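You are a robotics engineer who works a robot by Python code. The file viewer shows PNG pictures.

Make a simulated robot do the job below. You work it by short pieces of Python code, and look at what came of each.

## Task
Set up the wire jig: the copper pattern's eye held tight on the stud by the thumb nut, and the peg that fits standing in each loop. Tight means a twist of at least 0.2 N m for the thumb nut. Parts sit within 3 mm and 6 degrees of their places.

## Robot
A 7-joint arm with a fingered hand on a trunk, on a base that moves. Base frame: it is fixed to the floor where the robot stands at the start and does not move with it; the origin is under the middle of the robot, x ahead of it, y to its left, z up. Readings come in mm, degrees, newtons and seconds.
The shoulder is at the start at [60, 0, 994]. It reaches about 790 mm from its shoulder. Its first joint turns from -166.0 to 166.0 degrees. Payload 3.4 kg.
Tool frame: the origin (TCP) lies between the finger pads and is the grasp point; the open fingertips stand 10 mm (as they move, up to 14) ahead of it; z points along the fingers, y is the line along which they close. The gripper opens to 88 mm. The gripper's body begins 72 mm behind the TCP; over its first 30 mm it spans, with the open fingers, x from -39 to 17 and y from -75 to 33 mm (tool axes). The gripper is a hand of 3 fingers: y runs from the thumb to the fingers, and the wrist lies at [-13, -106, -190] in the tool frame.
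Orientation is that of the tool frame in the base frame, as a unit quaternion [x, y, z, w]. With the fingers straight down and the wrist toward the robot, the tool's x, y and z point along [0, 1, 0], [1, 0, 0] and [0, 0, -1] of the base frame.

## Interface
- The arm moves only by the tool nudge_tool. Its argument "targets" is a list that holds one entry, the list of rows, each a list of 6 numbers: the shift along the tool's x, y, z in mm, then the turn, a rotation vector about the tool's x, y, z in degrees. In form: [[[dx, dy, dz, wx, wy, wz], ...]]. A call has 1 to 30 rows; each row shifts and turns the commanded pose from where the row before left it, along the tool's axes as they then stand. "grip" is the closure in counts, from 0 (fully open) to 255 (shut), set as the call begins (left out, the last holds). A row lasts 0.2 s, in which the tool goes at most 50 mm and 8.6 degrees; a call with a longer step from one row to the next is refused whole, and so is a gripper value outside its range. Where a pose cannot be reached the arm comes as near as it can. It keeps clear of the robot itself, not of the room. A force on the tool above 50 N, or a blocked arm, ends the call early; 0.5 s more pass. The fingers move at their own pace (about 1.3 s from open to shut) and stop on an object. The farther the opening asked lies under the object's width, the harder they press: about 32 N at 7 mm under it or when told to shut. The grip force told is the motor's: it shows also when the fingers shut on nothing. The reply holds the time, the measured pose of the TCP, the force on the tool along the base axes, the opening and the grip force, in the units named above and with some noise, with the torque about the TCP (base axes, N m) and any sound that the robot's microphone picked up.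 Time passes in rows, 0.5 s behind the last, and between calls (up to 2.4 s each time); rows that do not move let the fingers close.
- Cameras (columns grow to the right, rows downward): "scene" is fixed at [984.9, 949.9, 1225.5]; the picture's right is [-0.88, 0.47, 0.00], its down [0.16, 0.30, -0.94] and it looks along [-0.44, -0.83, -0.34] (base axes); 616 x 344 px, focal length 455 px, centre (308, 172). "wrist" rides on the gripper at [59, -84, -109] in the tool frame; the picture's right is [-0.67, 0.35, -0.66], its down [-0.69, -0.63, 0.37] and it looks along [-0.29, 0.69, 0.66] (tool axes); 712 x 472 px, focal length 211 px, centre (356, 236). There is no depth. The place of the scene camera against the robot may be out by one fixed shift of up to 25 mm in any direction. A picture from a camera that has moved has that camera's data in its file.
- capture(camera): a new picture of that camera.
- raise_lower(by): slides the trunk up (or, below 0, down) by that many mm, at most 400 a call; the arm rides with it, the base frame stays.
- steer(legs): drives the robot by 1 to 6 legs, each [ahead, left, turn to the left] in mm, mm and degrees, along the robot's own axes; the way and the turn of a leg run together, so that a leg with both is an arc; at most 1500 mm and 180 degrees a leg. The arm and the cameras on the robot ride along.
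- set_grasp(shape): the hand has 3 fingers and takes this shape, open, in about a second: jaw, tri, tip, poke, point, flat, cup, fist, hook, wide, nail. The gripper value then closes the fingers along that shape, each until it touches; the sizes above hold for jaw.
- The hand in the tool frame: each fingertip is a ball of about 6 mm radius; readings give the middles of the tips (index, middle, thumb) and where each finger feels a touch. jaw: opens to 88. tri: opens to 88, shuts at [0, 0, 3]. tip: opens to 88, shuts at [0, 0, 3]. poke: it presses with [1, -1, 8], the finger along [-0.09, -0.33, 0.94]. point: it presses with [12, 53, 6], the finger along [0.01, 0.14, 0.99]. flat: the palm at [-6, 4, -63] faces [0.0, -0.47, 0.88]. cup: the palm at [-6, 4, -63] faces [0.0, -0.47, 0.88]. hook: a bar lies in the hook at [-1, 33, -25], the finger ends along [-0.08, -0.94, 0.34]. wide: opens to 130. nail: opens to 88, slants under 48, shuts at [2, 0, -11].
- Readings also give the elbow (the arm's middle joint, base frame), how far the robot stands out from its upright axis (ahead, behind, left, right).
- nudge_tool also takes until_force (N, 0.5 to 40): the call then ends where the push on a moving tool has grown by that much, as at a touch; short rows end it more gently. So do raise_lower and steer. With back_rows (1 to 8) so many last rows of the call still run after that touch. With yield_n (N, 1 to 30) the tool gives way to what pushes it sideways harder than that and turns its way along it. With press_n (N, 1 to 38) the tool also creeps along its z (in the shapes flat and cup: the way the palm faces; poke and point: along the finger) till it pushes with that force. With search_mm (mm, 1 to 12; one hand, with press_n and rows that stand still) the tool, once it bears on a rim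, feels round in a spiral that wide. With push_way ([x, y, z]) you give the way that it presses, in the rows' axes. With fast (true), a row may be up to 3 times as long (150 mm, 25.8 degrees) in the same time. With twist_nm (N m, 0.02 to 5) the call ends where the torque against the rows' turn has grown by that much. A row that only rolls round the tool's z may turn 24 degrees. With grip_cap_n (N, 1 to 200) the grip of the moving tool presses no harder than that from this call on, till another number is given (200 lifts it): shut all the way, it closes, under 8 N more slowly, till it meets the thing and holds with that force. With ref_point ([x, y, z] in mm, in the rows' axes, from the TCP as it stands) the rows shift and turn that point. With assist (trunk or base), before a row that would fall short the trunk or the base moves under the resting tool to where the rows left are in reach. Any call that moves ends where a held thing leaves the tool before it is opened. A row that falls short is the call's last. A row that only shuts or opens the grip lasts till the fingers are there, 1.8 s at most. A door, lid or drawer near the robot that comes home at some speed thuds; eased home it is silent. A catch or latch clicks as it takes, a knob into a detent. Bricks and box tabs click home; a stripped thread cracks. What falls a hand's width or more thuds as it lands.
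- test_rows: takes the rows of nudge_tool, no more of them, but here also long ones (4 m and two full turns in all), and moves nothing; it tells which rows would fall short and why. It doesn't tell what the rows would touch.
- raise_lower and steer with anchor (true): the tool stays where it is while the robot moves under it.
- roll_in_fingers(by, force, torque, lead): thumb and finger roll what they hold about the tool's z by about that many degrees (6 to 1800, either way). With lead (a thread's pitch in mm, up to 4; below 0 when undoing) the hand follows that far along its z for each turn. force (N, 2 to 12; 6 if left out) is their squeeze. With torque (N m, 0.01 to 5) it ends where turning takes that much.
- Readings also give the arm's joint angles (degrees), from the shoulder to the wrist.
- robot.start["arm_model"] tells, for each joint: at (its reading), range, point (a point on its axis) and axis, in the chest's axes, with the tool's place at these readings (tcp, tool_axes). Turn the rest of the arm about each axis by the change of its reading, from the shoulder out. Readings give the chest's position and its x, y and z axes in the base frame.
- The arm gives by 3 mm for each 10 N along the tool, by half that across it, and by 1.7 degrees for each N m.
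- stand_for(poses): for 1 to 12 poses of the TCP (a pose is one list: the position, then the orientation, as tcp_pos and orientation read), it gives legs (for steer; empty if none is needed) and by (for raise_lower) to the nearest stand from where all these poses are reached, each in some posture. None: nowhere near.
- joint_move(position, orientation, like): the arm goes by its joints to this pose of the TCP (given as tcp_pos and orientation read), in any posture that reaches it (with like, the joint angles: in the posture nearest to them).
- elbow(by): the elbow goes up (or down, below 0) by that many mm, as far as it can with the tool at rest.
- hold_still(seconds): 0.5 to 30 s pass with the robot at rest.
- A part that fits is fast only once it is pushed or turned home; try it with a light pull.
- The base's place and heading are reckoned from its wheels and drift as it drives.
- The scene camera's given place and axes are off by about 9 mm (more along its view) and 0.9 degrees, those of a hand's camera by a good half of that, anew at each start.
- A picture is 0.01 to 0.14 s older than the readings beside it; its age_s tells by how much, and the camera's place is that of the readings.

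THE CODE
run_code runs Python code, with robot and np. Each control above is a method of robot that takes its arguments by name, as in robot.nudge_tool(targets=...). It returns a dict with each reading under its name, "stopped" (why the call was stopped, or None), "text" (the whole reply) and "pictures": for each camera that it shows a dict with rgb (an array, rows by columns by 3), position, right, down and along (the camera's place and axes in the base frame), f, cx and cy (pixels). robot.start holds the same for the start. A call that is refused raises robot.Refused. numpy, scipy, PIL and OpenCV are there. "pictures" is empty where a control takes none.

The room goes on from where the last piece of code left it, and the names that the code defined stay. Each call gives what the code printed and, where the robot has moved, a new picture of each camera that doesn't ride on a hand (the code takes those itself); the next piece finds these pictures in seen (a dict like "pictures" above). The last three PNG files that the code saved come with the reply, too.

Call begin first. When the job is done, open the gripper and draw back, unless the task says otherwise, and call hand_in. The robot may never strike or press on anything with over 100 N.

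Request:
begin()

```text
The code runs in /workdir/runs/start0.
clock: 0.0
tcp_pos: [338.0, -208.9, 1154.6]
orientation: [0.707, 0.707, 0.0, -0.001]
force: [0.6, -0.2, 0.2]
moment: [0.03, 0.01, -0.04]
grip_width: 87.3
gripper_force: 0.1
shape: jaw
fingertips: [[5.3, 48.0, 2.2], [-8.6, 50.0, 3.4], [0.0, -49.8, 1.1]]
joint angles: [16.6, -13.4, -28.0, 91.3, 19.9, 74.3, -46.3]
elbow: [25.4, -5.3, 1254.1]
trunk travel left (down, up): [-467.0, 123.0]
robot x, y, heading: [-1.0, 2.1, 0.0]
stands out: [403.0, 245.0, 262.0, 271.0]
chest position: [-1.1, 0.6, 993.6]
chest axes: [[1.0, 0.0, 0.0007], [0.0, 1.0, -0.0003], [-0.0007, 0.0003, 1.0]]
at 0 s; pictures: scene
```

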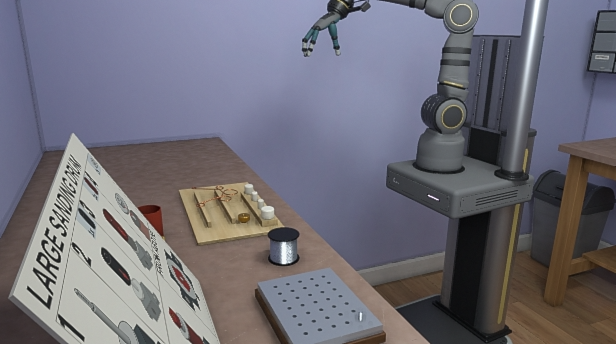

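```python
from PIL import Image
import numpy as np
print(robot.start.keys())
print(robot.start['text'] if 'text' in robot.start else '')
print(robot.start['arm_model'])
r=robot.capture(camera='wrist')
print(r.keys()); 
p=r['pictures']['wrist']; print({k:v for k,v in p.items() if k!='rgb'})
Image.fromarray(p['rgb']).resize((1424,944),Image.LANCZOS).save('w.png')
r=robot.capture(camera='scene')
p=r['pictures']['scene']; print({k:v for k,v in p.items() if k!='rgb'})
Image.fromarray(p['rgb']).crop((120,150,420,344)).resize((1500,970),Image.LANCZOS).save('s.png')
```

```text
dict_keys(['stopped', 'text', 'clock', 'tcp_pos', 'orientation', 'force', 'moment', 'grip_width', 'gripper_force', 'shape', 'fingertips', 'joint angles', 'elbow', 'trunk travel left (down, up)', 'robot x, y, heading', 'stands out', 'chest position', 'chest axes', 'pictures', 'arm_model'])
clock: 0.0
tcp_pos: [338.0, -208.9, 1154.6]
orientation: [0.707, 0.707, 0.0, -0.001]
force: [0.6, -0.2, 0.2]
moment: [0.03, 0.01, -0.04]
grip_width: 87.3
gripper_force: 0.1
shape: jaw
fingertips: [[5.3, 48.0, 2.2], [-8.6, 50.0, 3.4], [0.0, -49.8, 1.1]]
joint angles: [16.6, -13.4, -28.0, 91.3, 19.9, 74.3, -46.3]
elbow: [25.4, -5.3, 1254.1]
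trunk travel left (down, up): [-467.0, 123.0]
robot x, y, heading: [-1.0, 2.1, 0.0]
stands out: [403.0, 245.0, 262.0, 271.0]
chest position: [-1.1, 0.6, 993.6]
chest axes: [[1.0, 0.0, 0.0007], [0.0, 1.0, -0.0003], [-0.0007, 0.0003, 1.0]]
{'at': [16.55, -13.4, -28.04, 91.26, 19.93, 74.26, -46.35], 'range': [[-164.0, 164.0], [-84.0, 118.0], [-147.0, 147.0], [2.0, 147.0], [-164.0, 164.0], [-115.0, 115.0], [-172.0, 172.0]], 'point': [[60.6, -0.2, -153.2], [60.7, -0.3, 0.3], [43.4, 4.9, 76.3], [26.7, -7.0, 260.6], [88.6, -74.5, 312.2], [235.2, -221.6, 350.7], [277.3, -221.6, 294.8]], 'axis': [[-0.0007, 0.0003, -1.0], [0.2849, 0.9586, 0.0001], [-0.2214, 0.0658, 0.973], [0.6898, 0.7158, 0.1086], [0.694, -0.6965, 0.1824], [0.5782, 0.6901, 0.4352], [0.6012, 0.0002, -0.7991]], 'slides': [False, False, False, False, False, False, False], 'tcp': [340.9, -208.8, 160.9], 'tool_axes': [[0.0001, 1.0, 0.0004], [1.0, -0.0001, -0.0008], [-0.0008, 0.0004, -1.0]]}
dict_keys(['stopped', 'text', 'taken', 'pictures'])
{'position': array([ 257.4, -149.5, 1263.4]), 'right': array([ 0.3465, -0.6709,  0.6556]), 'down': array([-0.6299, -0.6843, -0.3674]), 'along': array([ 0.6951, -0.2858, -0.6597]), 'f': 210.7, 'cx': 356.0, 'cy': 236.0, 'age_s': 0.046}
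{'position': array([ 984.9,  949.9, 1225.5]), 'right': array([-0.8821,  0.471 ,  0.    ]), 'down': array([ 0.1587,  0.2972, -0.9415]), 'along': array([-0.4435, -0.8306, -0.3369]), 'f': 454.6, 'cx': 308.0, 'cy': 172.0, 'age_s': 0.064}
at 0 s; pictures: w.png, s.png
```

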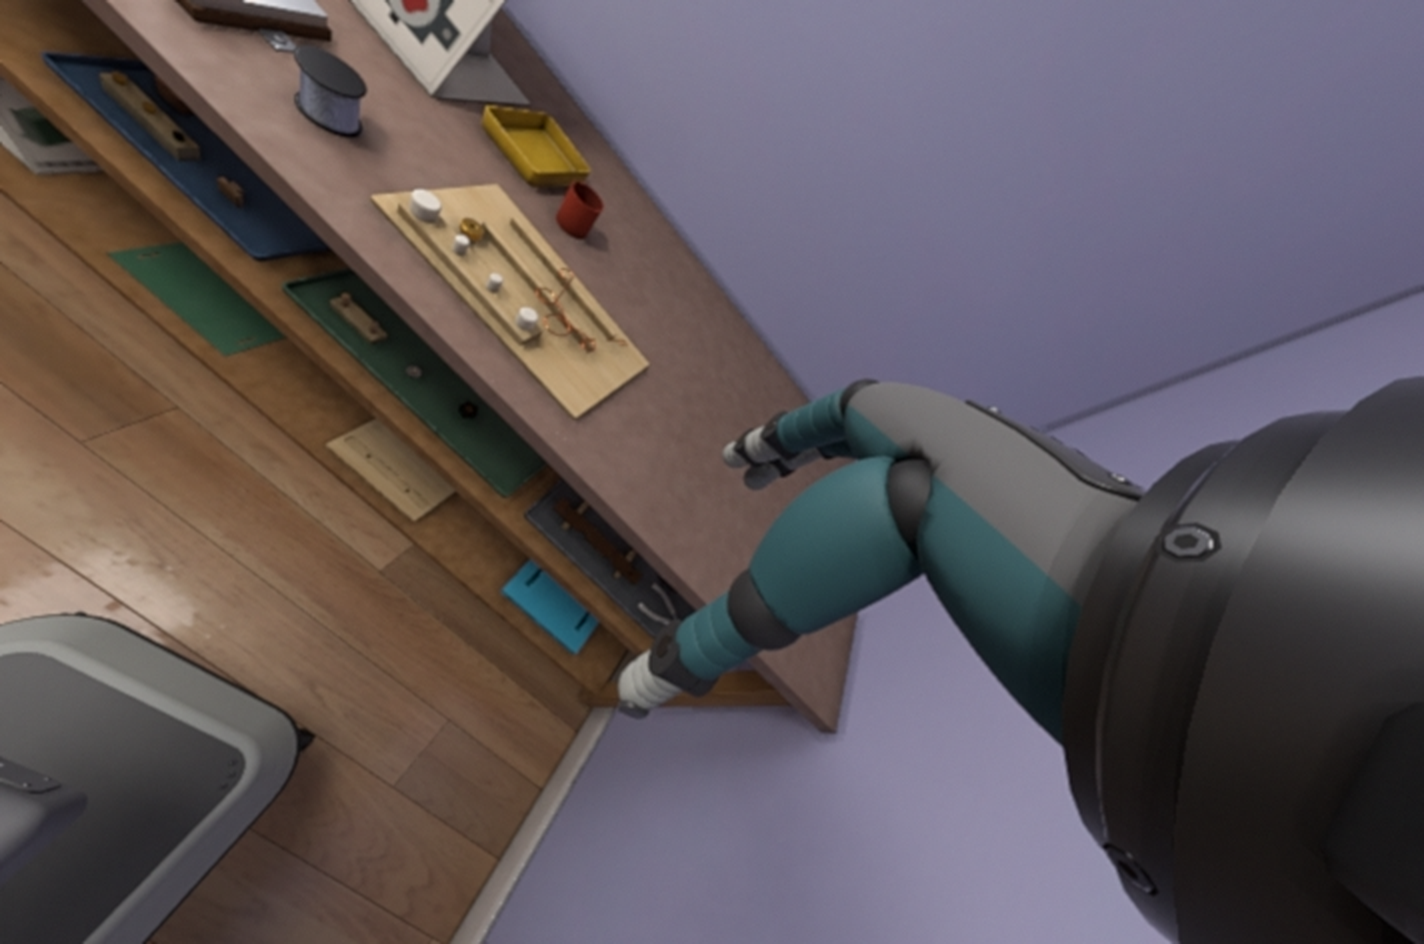

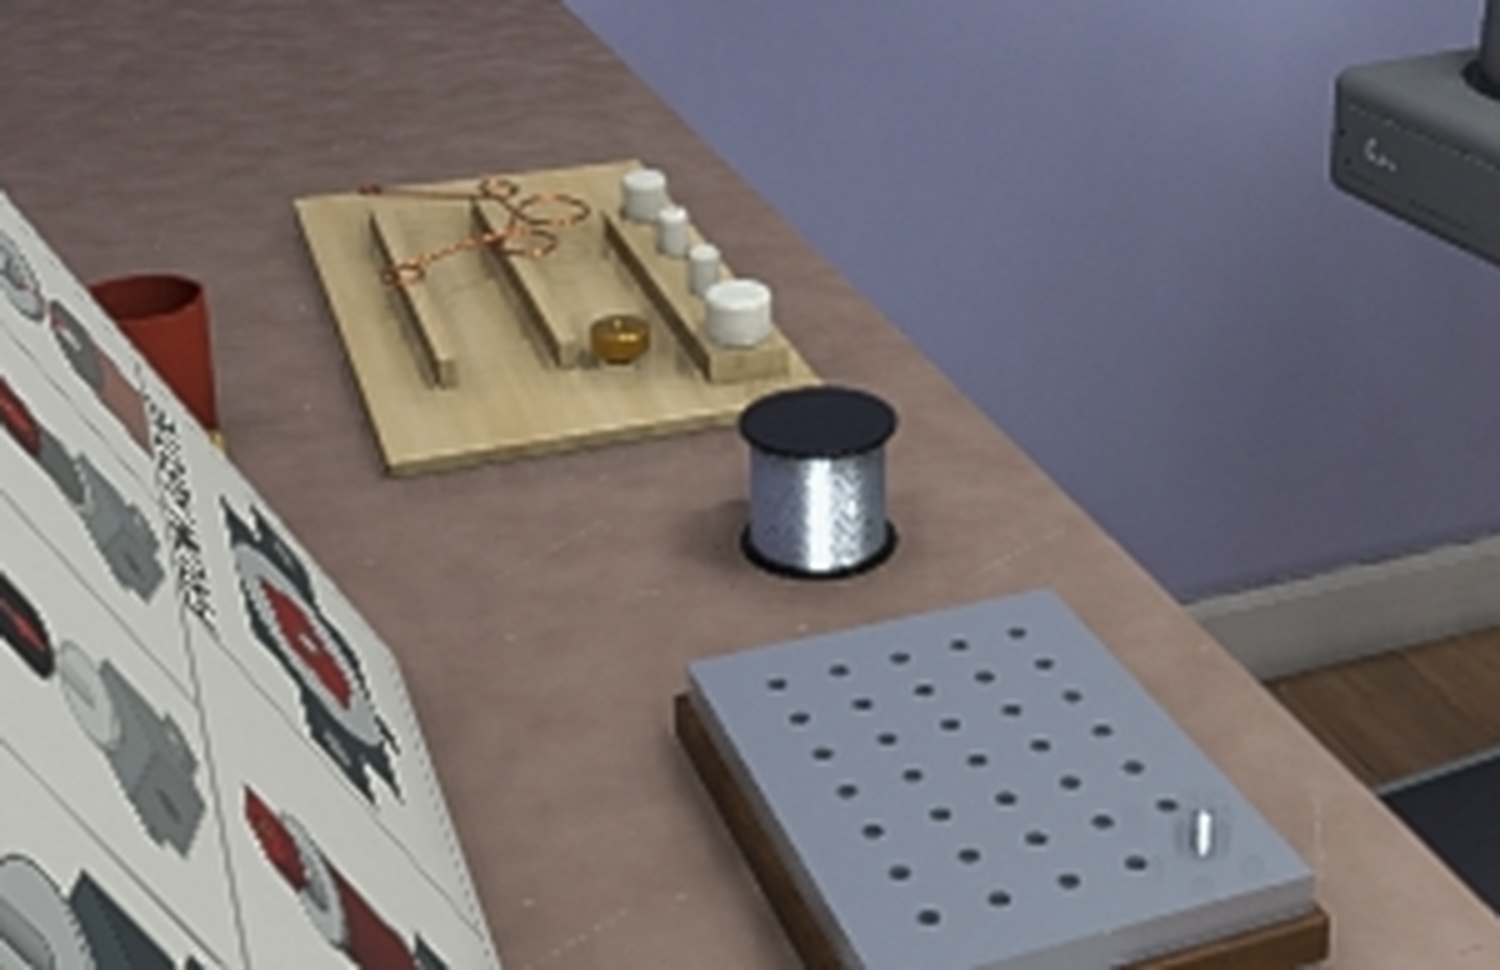

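```python
from scipy.spatial.transform import Rotation as Rot
import cv2
def ray(p,u,v):
    d=p['along']+p['right']*(u-p['cx'])/p['f']+p['down']*(v-p['cy'])/p['f']
    return np.array(p['position'],float), d/np.linalg.norm(d)
def tri(obs):
    A=np.zeros((3,3));b=np.zeros(3)
    for p,u,v in obs:
        o,d=ray(p,u,v);M=np.eye(3)-np.outer(d,d);A+=M;b+=M@o
    X=np.linalg.solve(A,b)
    res=[np.linalg.norm(np.cross(X-ray(p,u,v)[0],ray(p,u,v)[1])) for p,u,v in obs]
    return X,np.round(res,1)
def onz(p,u,v,z):
    o,d=ray(p,u,v);return o+d*(z-o[2])/d[2]
def proj(p,X):
    X=np.array(X,float)-p['position']
    z=X@p['along'];return np.stack([p['cx']+p['f']*(X@p['right'])/z,p['cy']+p['f']*(X@p['down'])/z],-1)
np.set_printoptions(precision=2,suppress=True,linewidth=160)
W0=robot.capture(camera='wrist')['pictures']['wrist'];S0=robot.capture(camera='scene')['pictures']['scene']
for s,w in [((179,190.6),(324,182.5)),((198,244.6),(248.5,92.5)),((247.6,182),(288.5,207.5)),((244,217),(236,114)),((267.6,209),(213,100)),((283.6,234.5),(165,35))]:
    print(tri([(S0,*s),(W0,*w)]))
```

```text
(array([ 781.13, -149.24,  807.48]), array([17.8, 17.8]))
(array([816.34, 169.  , 811.13]), array([12.1, 12.1]))
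(array([ 609.18, -128.4 ,  805.09]), array([19.6, 19.6]))
(array([705.36, 118.  , 822.27]), array([12.9, 12.9]))
(array([663.92, 149.47, 842.86]), array([11.7, 11.7]))
(array([692.08, 293.32, 854.82]), array([8.4, 8.4]))
at 0 s; pictures: none, as the robot has not moved
```

```python
ST={'r':robot.start}
def upd(r):
    if 'tcp_pos' in r: ST['r']=r
    return r
def pose():
    r=ST['r'];return np.array(r['tcp_pos'],float),Rot.from_quat(r['orientation']).as_matrix()
def show(r=None):
    r=r or ST['r']
    print('t',r['clock'],'stop',r['stopped'],'tcp',r['tcp_pos'],'q',r['orientation'],'F',r['force'],'M',r['moment'],'w',r['grip_width'],'gf',r['gripper_force'],'J',r['joint angles'])
R0=np.array([[0,1,0],[1,0,0],[0,0,-1.]]).T
def Rz(a): return Rot.from_euler('z',a,degrees=True).as_matrix()
def Rx(a): return Rot.from_euler('x',a,degrees=True).as_matrix()
def Ry(a): return Rot.from_euler('y',a,degrees=True).as_matrix()
def rows_to(P,R=None,step=30,astep=6,frm=None,nmin=1):
    p0,r0=frm or pose()
    if R is None:R=r0
    P=np.array(P,float)
    rv=Rot.from_matrix(r0.T@R).as_rotvec()
    n=int(max(nmin,np.ceil(np.linalg.norm(P-p0)/step),np.ceil(np.degrees(np.linalg.norm(rv))/astep)))
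    rows=[];rc=r0.copy()
    for i in range(n):
        d=rc.T@((P-p0)/n)
        rows.append([*map(float,d),*map(float,np.degrees(rv/n))])
        rc=rc@Rot.from_rotvec(rv/n).as_matrix()
    return rows
def nudge(rows,**k):
    return upd(robot.nudge_tool(targets=[rows],**k))
def goto(P,R=None,step=30,astep=6,**k):
    rows=rows_to(P,R,step,astep)
    while rows:
        r=nudge(rows[:30],**k);rows=rows[30:]
        if r['stopped']: print('STOPPED',r['stopped']);break
    return r
def test(P,R=None):
    r=robot.test_rows(targets=[rows_to(P,R,100,20)]);print(r['text']);return r
PICS={}
def snap(name=None,cam='wrist'):
    p=robot.capture(camera=cam)['pictures'][cam]
    p=dict(p);p['tcp'],p['R']=pose()
    if name:PICS[name]=p
    return p
def save(p,fn,box=None,s=2):
    im=Image.fromarray(p['rgb'] if isinstance(p,dict) else p)
    if box: im=im.crop(box)
    im.resize((int(im.width*s),int(im.height*s)),Image.BICUBIC).save(fn)
for u,v in [(55,0),(150,120),(250,220),(415,365)]:
    print(onz(W0,u,v,800))
test([480,150,1120],R0)
r=goto([480,150,1120],R0);show();print(r['text'])
p=snap('o1');save(p,'w.png')
```

```text
[611.63 413.38 800.  ]
[554.03 165.59 800.  ]
[531.41 -99.54 800.  ]
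[ 526.08 -739.52  800.  ]
every row is in reach
fingertips at the last pose, as now bent (base frame): [[531.0, 155.0, 1118.0], [532.0, 141.0, 1117.0], [432.0, 150.0, 1119.0]]
t 3.9 stop None tcp [482.1, 150.5, 1120.3] q [0.707, 0.707, 0.0, 0.0] F [-1.1, -0.2, -0.1] M [0.0, -0.01, -0.01] w 87.4 gf 0.0 J [4.4, 0.8, 28.2, 85.3, -16.7, 60.4, 27.6]
clock: 3.9
tcp_pos: [482.1, 150.5, 1120.3]
orientation: [0.707, 0.707, 0.0, 0.0]
force: [-1.1, -0.2, -0.1]
moment: [0.0, -0.01, -0.01]
grip_width: 87.4
gripper_force: 0.0
shape: jaw
fingertips: [[5.3, 48.0, 2.2], [-8.6, 50.0, 3.4], [0.0, -49.8, 1.1]]
joint angles: [4.4, 0.8, 28.2, 85.3, -16.7, 60.4, 27.6]
elbow: [96.9, 14.0, 1257.4]
joints allow a turn about the tool's z of: [70.0, -110.0]
trunk travel left (down, up): [-467.0, 123.0]
robot x, y, heading: [-1.0, 2.1, 0.0]
stands out: [546.0, 245.0, 262.0, 236.0]
chest position: [-0.8, 1.0, 993.6]
chest axes: [[1.0, 0.0, 0.0004], [0.0, 1.0, -0.0008], [-0.0004, 0.0008, 1.0]]
at 4 s; pictures: scene, w.png
```

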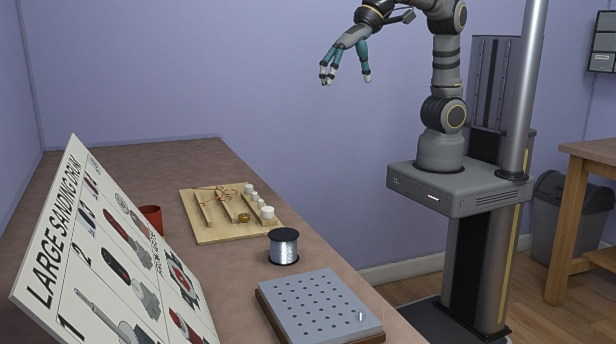

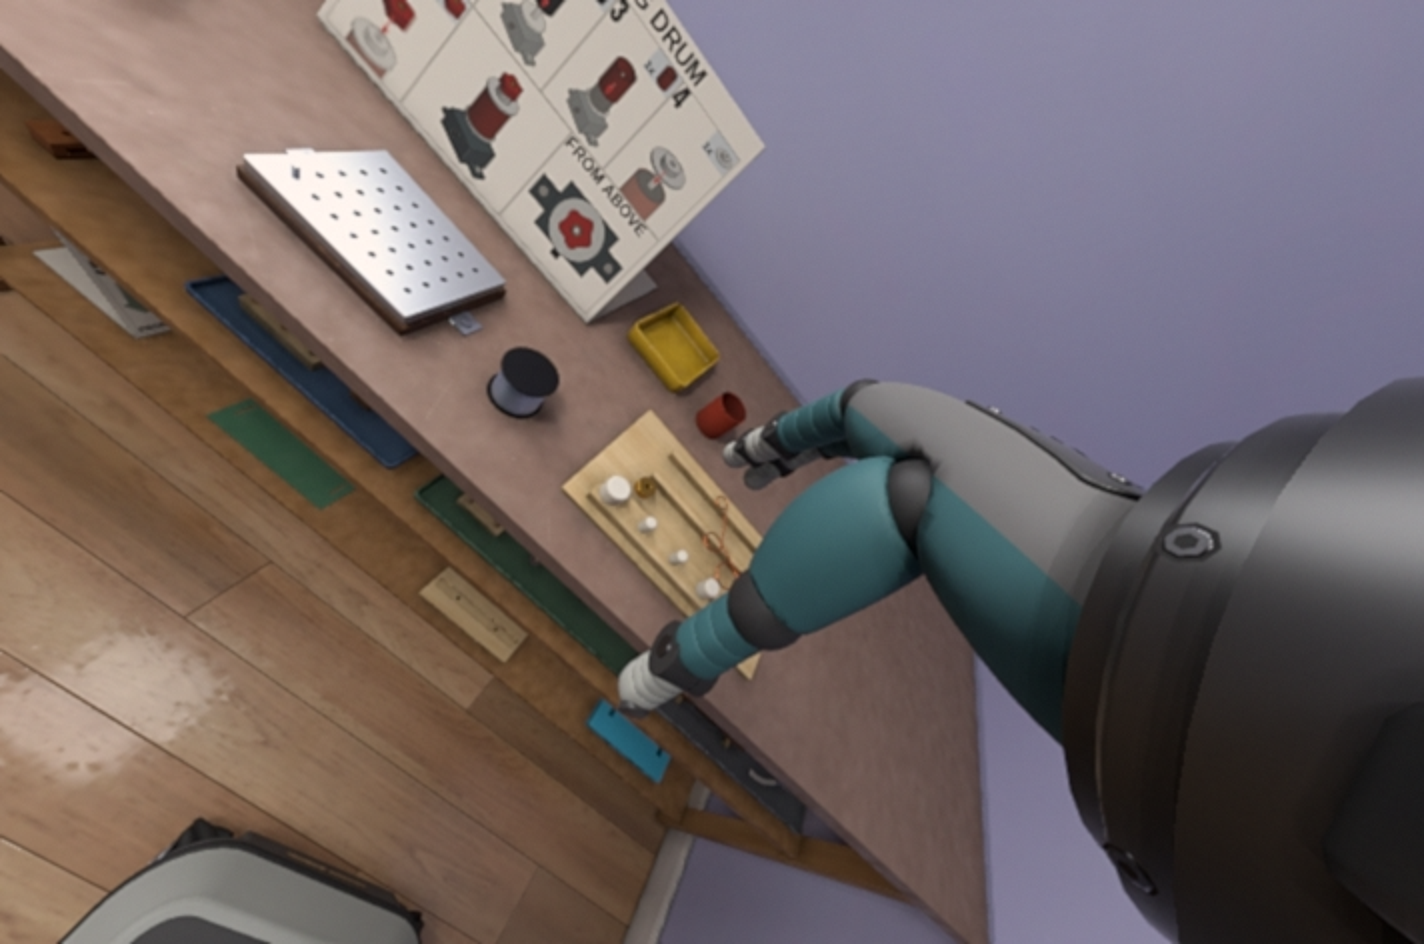

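```python
o1=PICS['o1']
for n,a,b in [('tray near+y',(186.5,98.5),(281.5,244)),('tray far+y',(248.5,92.5),(325.5,205)),('tray near-y',(288.5,207.5),(376.5,339)),('big peg',(213,100),(308.5,244)),('spool top',(165,35),(264.5,186.5)),('jig far -y',(165,17),(252,144))]:
    print(n,tri([(W0,*a),(o1,*b)]))
for z in (790,800):
  print(z)
  for u,v in [(0,22),(150,160),(250,252),(310,310),(450,440)]:
    print(onz(o1,u,v,z))
for u,v in [(122,77),(193,75),(252,143),(202,160),(148,89)]:
    print('jig',onz(o1,u,v,825))
for u,v in [(294,160),(382,73)]:print('sign',onz(o1,u,v,800))
print('base',[onz(o1,u,v,z) for u,v,z in [(105,415,200),(205,460,200),(105,415,300),(205,460,300)]])
```

```text
tray near+y (array([643.17, 176.35, 822.83]), array([0.8, 0.8]))
tray far+y (array([820.16, 159.65, 824.32]), array([2.3, 2.3]))
tray near-y (array([ 610.91, -138.61,  833.74]), array([2.2, 2.2]))
big peg (array([665.43, 137.36, 856.58]), array([1.2, 1.2]))
spool top (array([690.31, 280.03, 865.57]), array([0.4, 0.4]))
jig far -y (array([792.41, 381.34, 816.95]), array([3.2, 3.2]))
790
[632.47 693.22 790.  ]
[616.53 440.7  790.  ]
[601.93 209.28 790.  ]
[585.92  30.48 790.  ]
[ 545.19 -551.29  790.  ]
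800
[627.15 682.21 800.  ]
[611.58 435.45 800.  ]
[597.31 209.3  800.  ]
[581.66  34.57 800.  ]
[ 541.86 -533.94  800.  ]
jig [682.4  563.16 825.  ]
jig [810.   552.93 825.  ]
jig [791.29 380.09 825.  ]
jig [665.8 390.3 825. ]
jig [701.35 536.75 825.  ]
sign [885.21 303.9  800.  ]
sign [2163.63  443.23  800.  ]
base [array([248.38, 167.58, 200.  ]), array([ 246.19, -153.44,  200.  ]), array([263.02, 171.72, 300.  ]), array([ 261.04, -118.1 ,  300.  ])]
at 4 s; pictures: none, as the robot has not moved
```

```python
r=goto([400,50,1120],R0)
r=upd(robot.steer(legs=[[200,220,0]]));print(r['text'])
p=snap('o2');save(p,'w.png')
```

```text
clock: 7.5
tcp_pos: [597.1, 266.9, 1119.0]
orientation: [0.707, 0.707, 0.001, 0.0]
force: [0.9, -0.5, 0.0]
moment: [0.02, -0.01, -0.03]
grip_width: 87.4
gripper_force: 0.0
shape: jaw
fingertips: [[5.3, 48.0, 2.2], [-8.6, 50.0, 3.4], [0.0, -49.8, 1.1]]
joint angles: [7.3, -23.3, 11.1, 107.7, 2.0, 58.3, 3.9]
elbow: [189.1, 233.8, 1246.6]
trunk travel left (down, up): [-467.0, 123.0]
robot x, y, heading: [194.1, 212.9, 0.1]
stands out: [463.0, 278.0, 279.0, 279.0]
chest position: [196.8, 218.9, 994.5]
chest axes: [[1.0, -0.0002, 0.001], [0.0002, 1.0, -0.0004], [-0.001, 0.0004, 1.0]]
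at 8 s; pictures: scene, w.png
```

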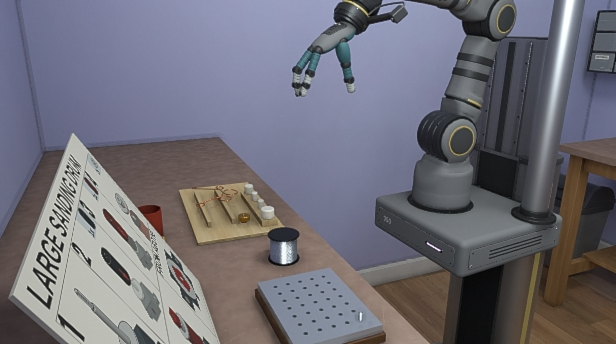

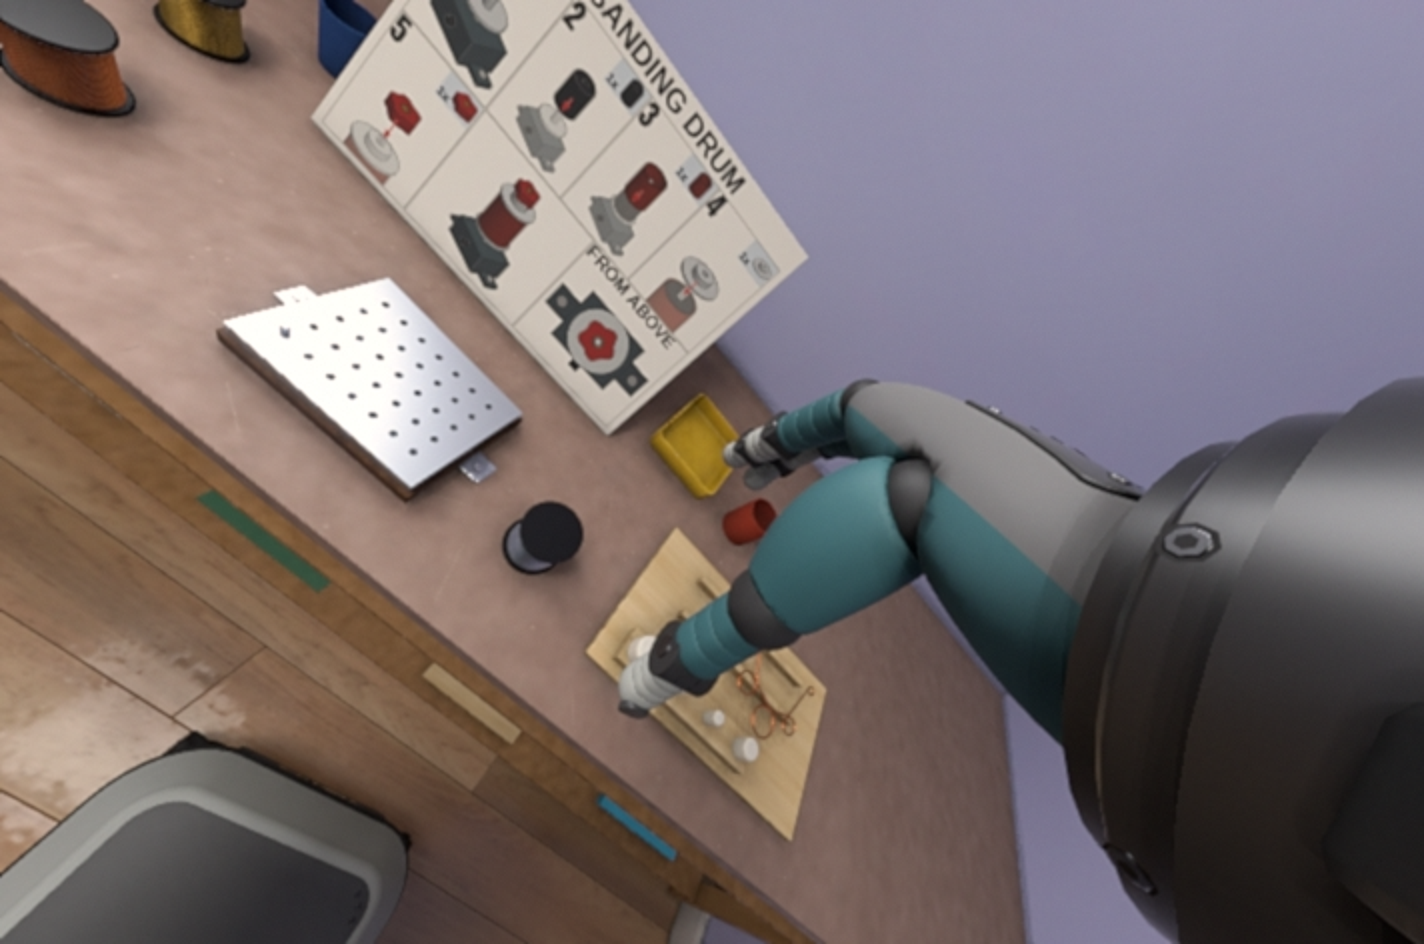

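```python
def ortho(p,x0,x1,y0,y1,z,s=4,interp=cv2.INTER_CUBIC):
    # picture: up=+x, left=+y
    xs=np.arange(x1,x0,-1/s);ys=np.arange(y1,y0,-1/s)
    Y,X=np.meshgrid(ys,xs)
    uv=proj(p,np.stack([X,Y,np.full_like(X,z)],-1)).astype(np.float32)
    return cv2.remap(np.ascontiguousarray(p['rgb']),uv[...,0]-0.5,uv[...,1]-0.5,interp)
def grid(im,x0,x1,y0,y1,s,st=20):
    im=im.copy()
    for x in np.arange(np.ceil(x0/st)*st,x1,st):
        v=int(round((x1-x)*s));cv2.line(im,(0,v),(12,v),(0,0,255),1);cv2.putText(im,str(int(x)),(14,v+4),0,0.4,(0,0,255),1)
    for y in np.arange(np.ceil(y0/st)*st,y1,st):
        u=int(round((y1-y)*s));cv2.line(im,(u,0),(u,12),(0,0,255),1);cv2.putText(im,str(int(y)),(u-12,24),0,0.4,(0,0,255),1)
    return im
def sortho(p,fn,x0,x1,y0,y1,z,s=4,st=20):
    Image.fromarray(grid(ortho(p,x0,x1,y0,y1,z,s),x0,x1,y0,y1,s,st)).save(fn)
test([740,-110,950],R0)
goto([680,0,1050],R0);r=goto([740,-110,950],R0);show()
robot.hold_still(seconds=0.5)
p=snap('t1');save(p,'w.png');sortho(p,'o.png',600,830,-160,190,835,4)
```

```text
every row is in reach
fingertips at the last pose, as now bent (base frame): [[790.0, -104.0, 948.0], [791.0, -118.0, 947.0], [691.0, -109.0, 949.0]]
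t 12.3 stop None tcp [739.8, -108.7, 949.6] q [0.707, 0.707, 0.001, -0.001] F [-0.3, 0.2, -0.6] M [0.03, 0.01, 0.02] w 87.4 gf 0.0 J [32.1, 41.9, -17.8, 60.8, 44.3, 56.8, -60.5]
at 13 s; pictures: scene, w.png, o.png
```

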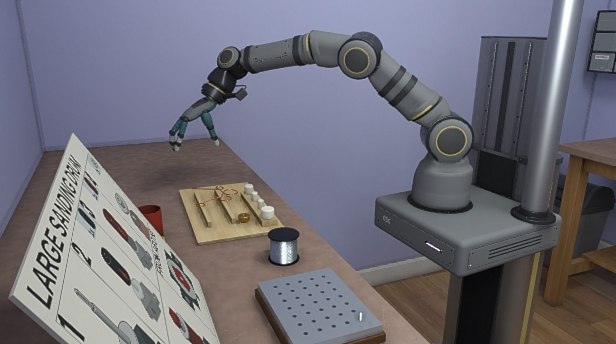

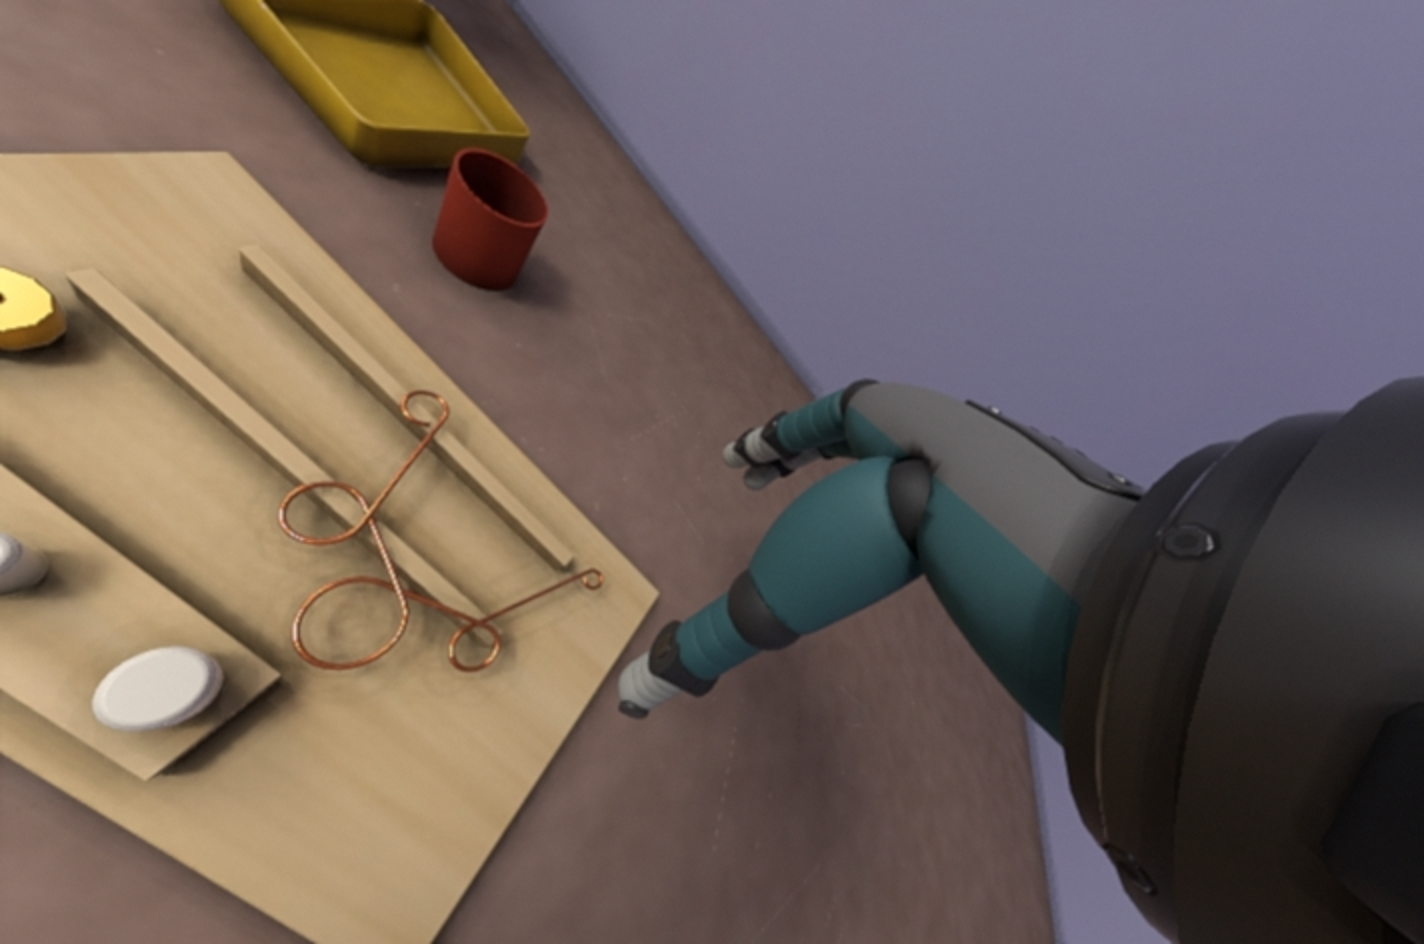

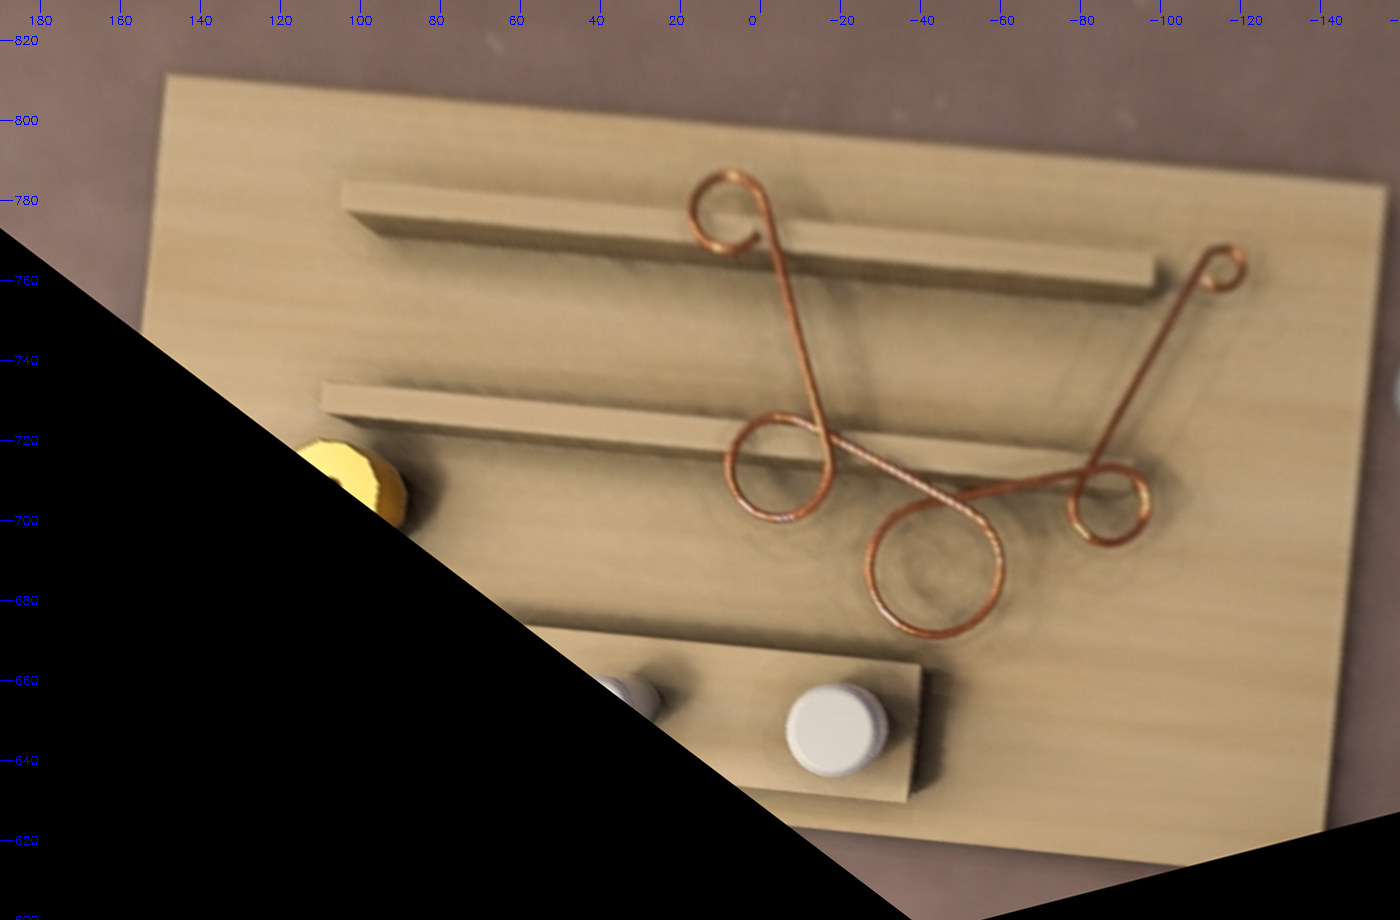

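```python
def still(t=0.6):
    return upd(robot.hold_still(seconds=t))
def view(name,P,R,**k):
    goto(P,R,**k);still();return snap(name)
p=view('t2',[790,-100,910],R0);show()
p=view('t3',[740,-20,915],R0)
p=view('t4',[700,60,915],R0);save(p,'w.png')
p=view('t5',[660,100,915],R0);show();save(p,'w2.png')
sortho(PICS['t4'],'o.png',600,830,-160,190,835,4)
```

```text
t 14.5 stop None tcp [791.9, -99.3, 910.1] q [0.707, 0.707, 0.0, -0.001] F [-0.7, 0.0, 0.6] M [0.01, -0.01, 0.0] w 87.4 gf 0.0 J [30.3, 53.8, -16.9, 47.7, 43.8, 55.0, -55.0]
t 19.8 stop None tcp [659.9, 99.9, 916.7] q [0.705, 0.709, 0.0, 0.001] F [-0.8, 0.3, -0.3] M [0.03, -0.03, -0.02] w 87.4 gf 0.2 J [11.1, 3.0, -13.2, 121.3, 36.8, 25.8, -53.6]
at 20 s; pictures: scene, w.png, w2.png, o.png
```

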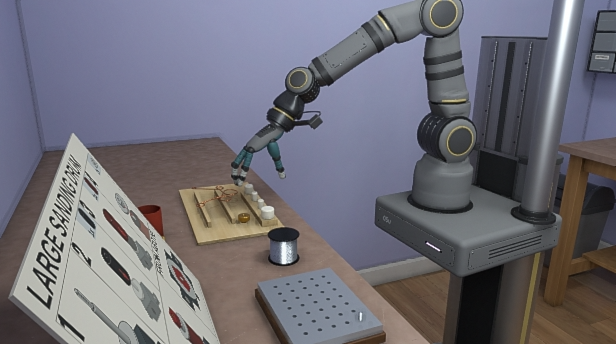

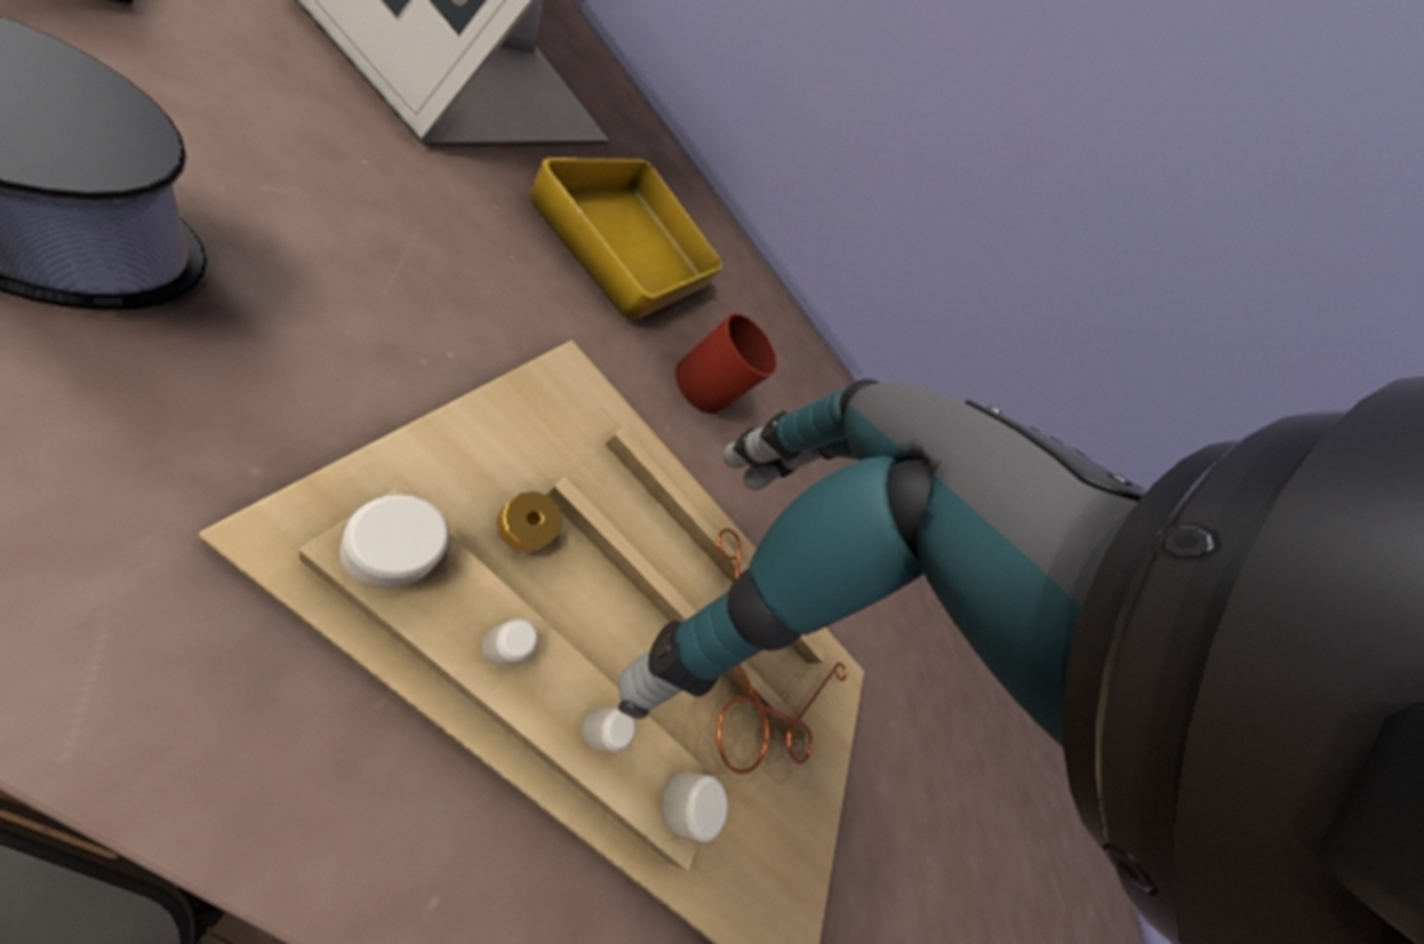

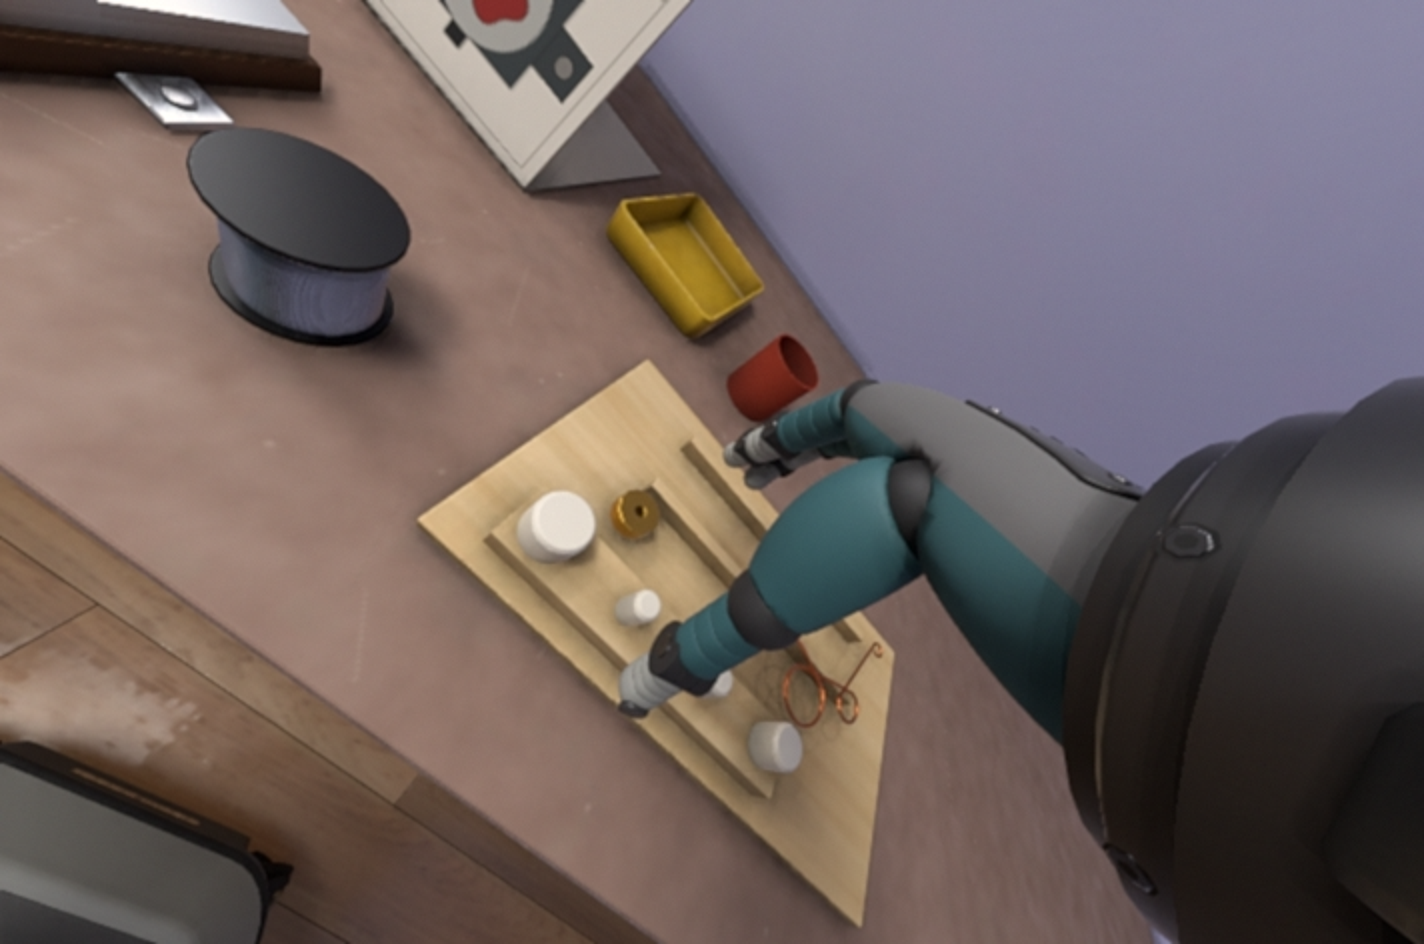

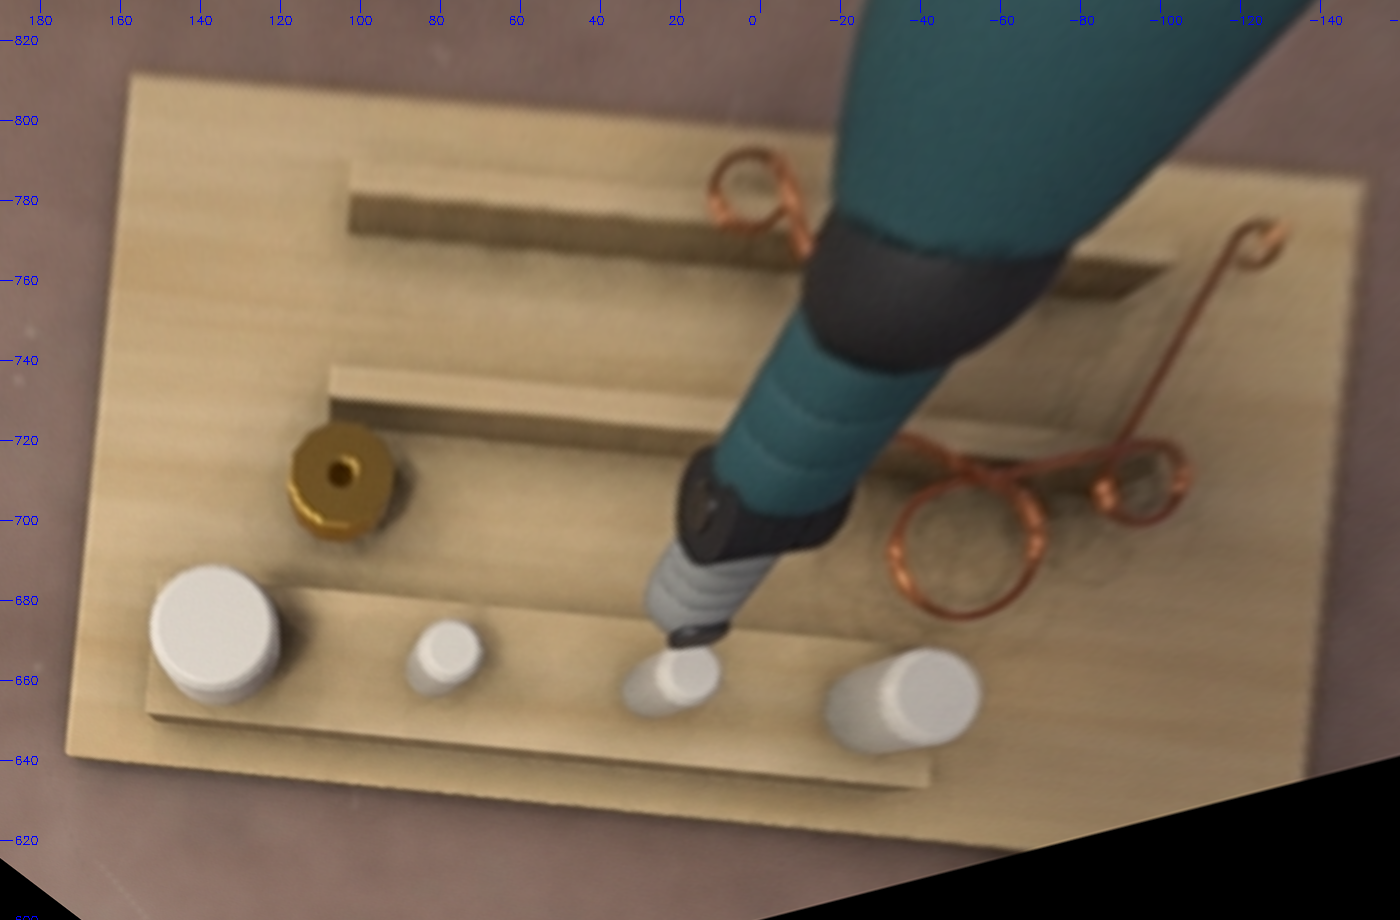

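```python
goto([680,250,1000],R0)
p=view('j1',[720,440,960],R0);show();save(p,'w.png');sortho(p,'o.png',640,900,340,620,835,4)
p=view('j2',[760,470,920],R0);show();save(p,'w2.png')
```

```text
t 24.6 stop None tcp [720.9, 439.2, 960.8] q [0.706, 0.709, 0.001, 0.001] F [0.4, 0.5, 0.8] M [0.0, -0.02, -0.03] w 87.4 gf 0.0 J [-17.9, 17.8, 14.6, 93.9, -35.2, 40.8, 51.8]
t 27.0 stop None tcp [760.5, 468.6, 921.9] q [0.709, 0.705, 0.0, 0.0] F [-0.1, 1.5, -1.0] M [-0.01, 0.0, 0.01] w 87.4 gf 0.1 J [-22.0, 31.1, 12.5, 82.3, -39.7, 40.6, 55.9]
at 27 s; pictures: scene, w.png, o.png, w2.png
```

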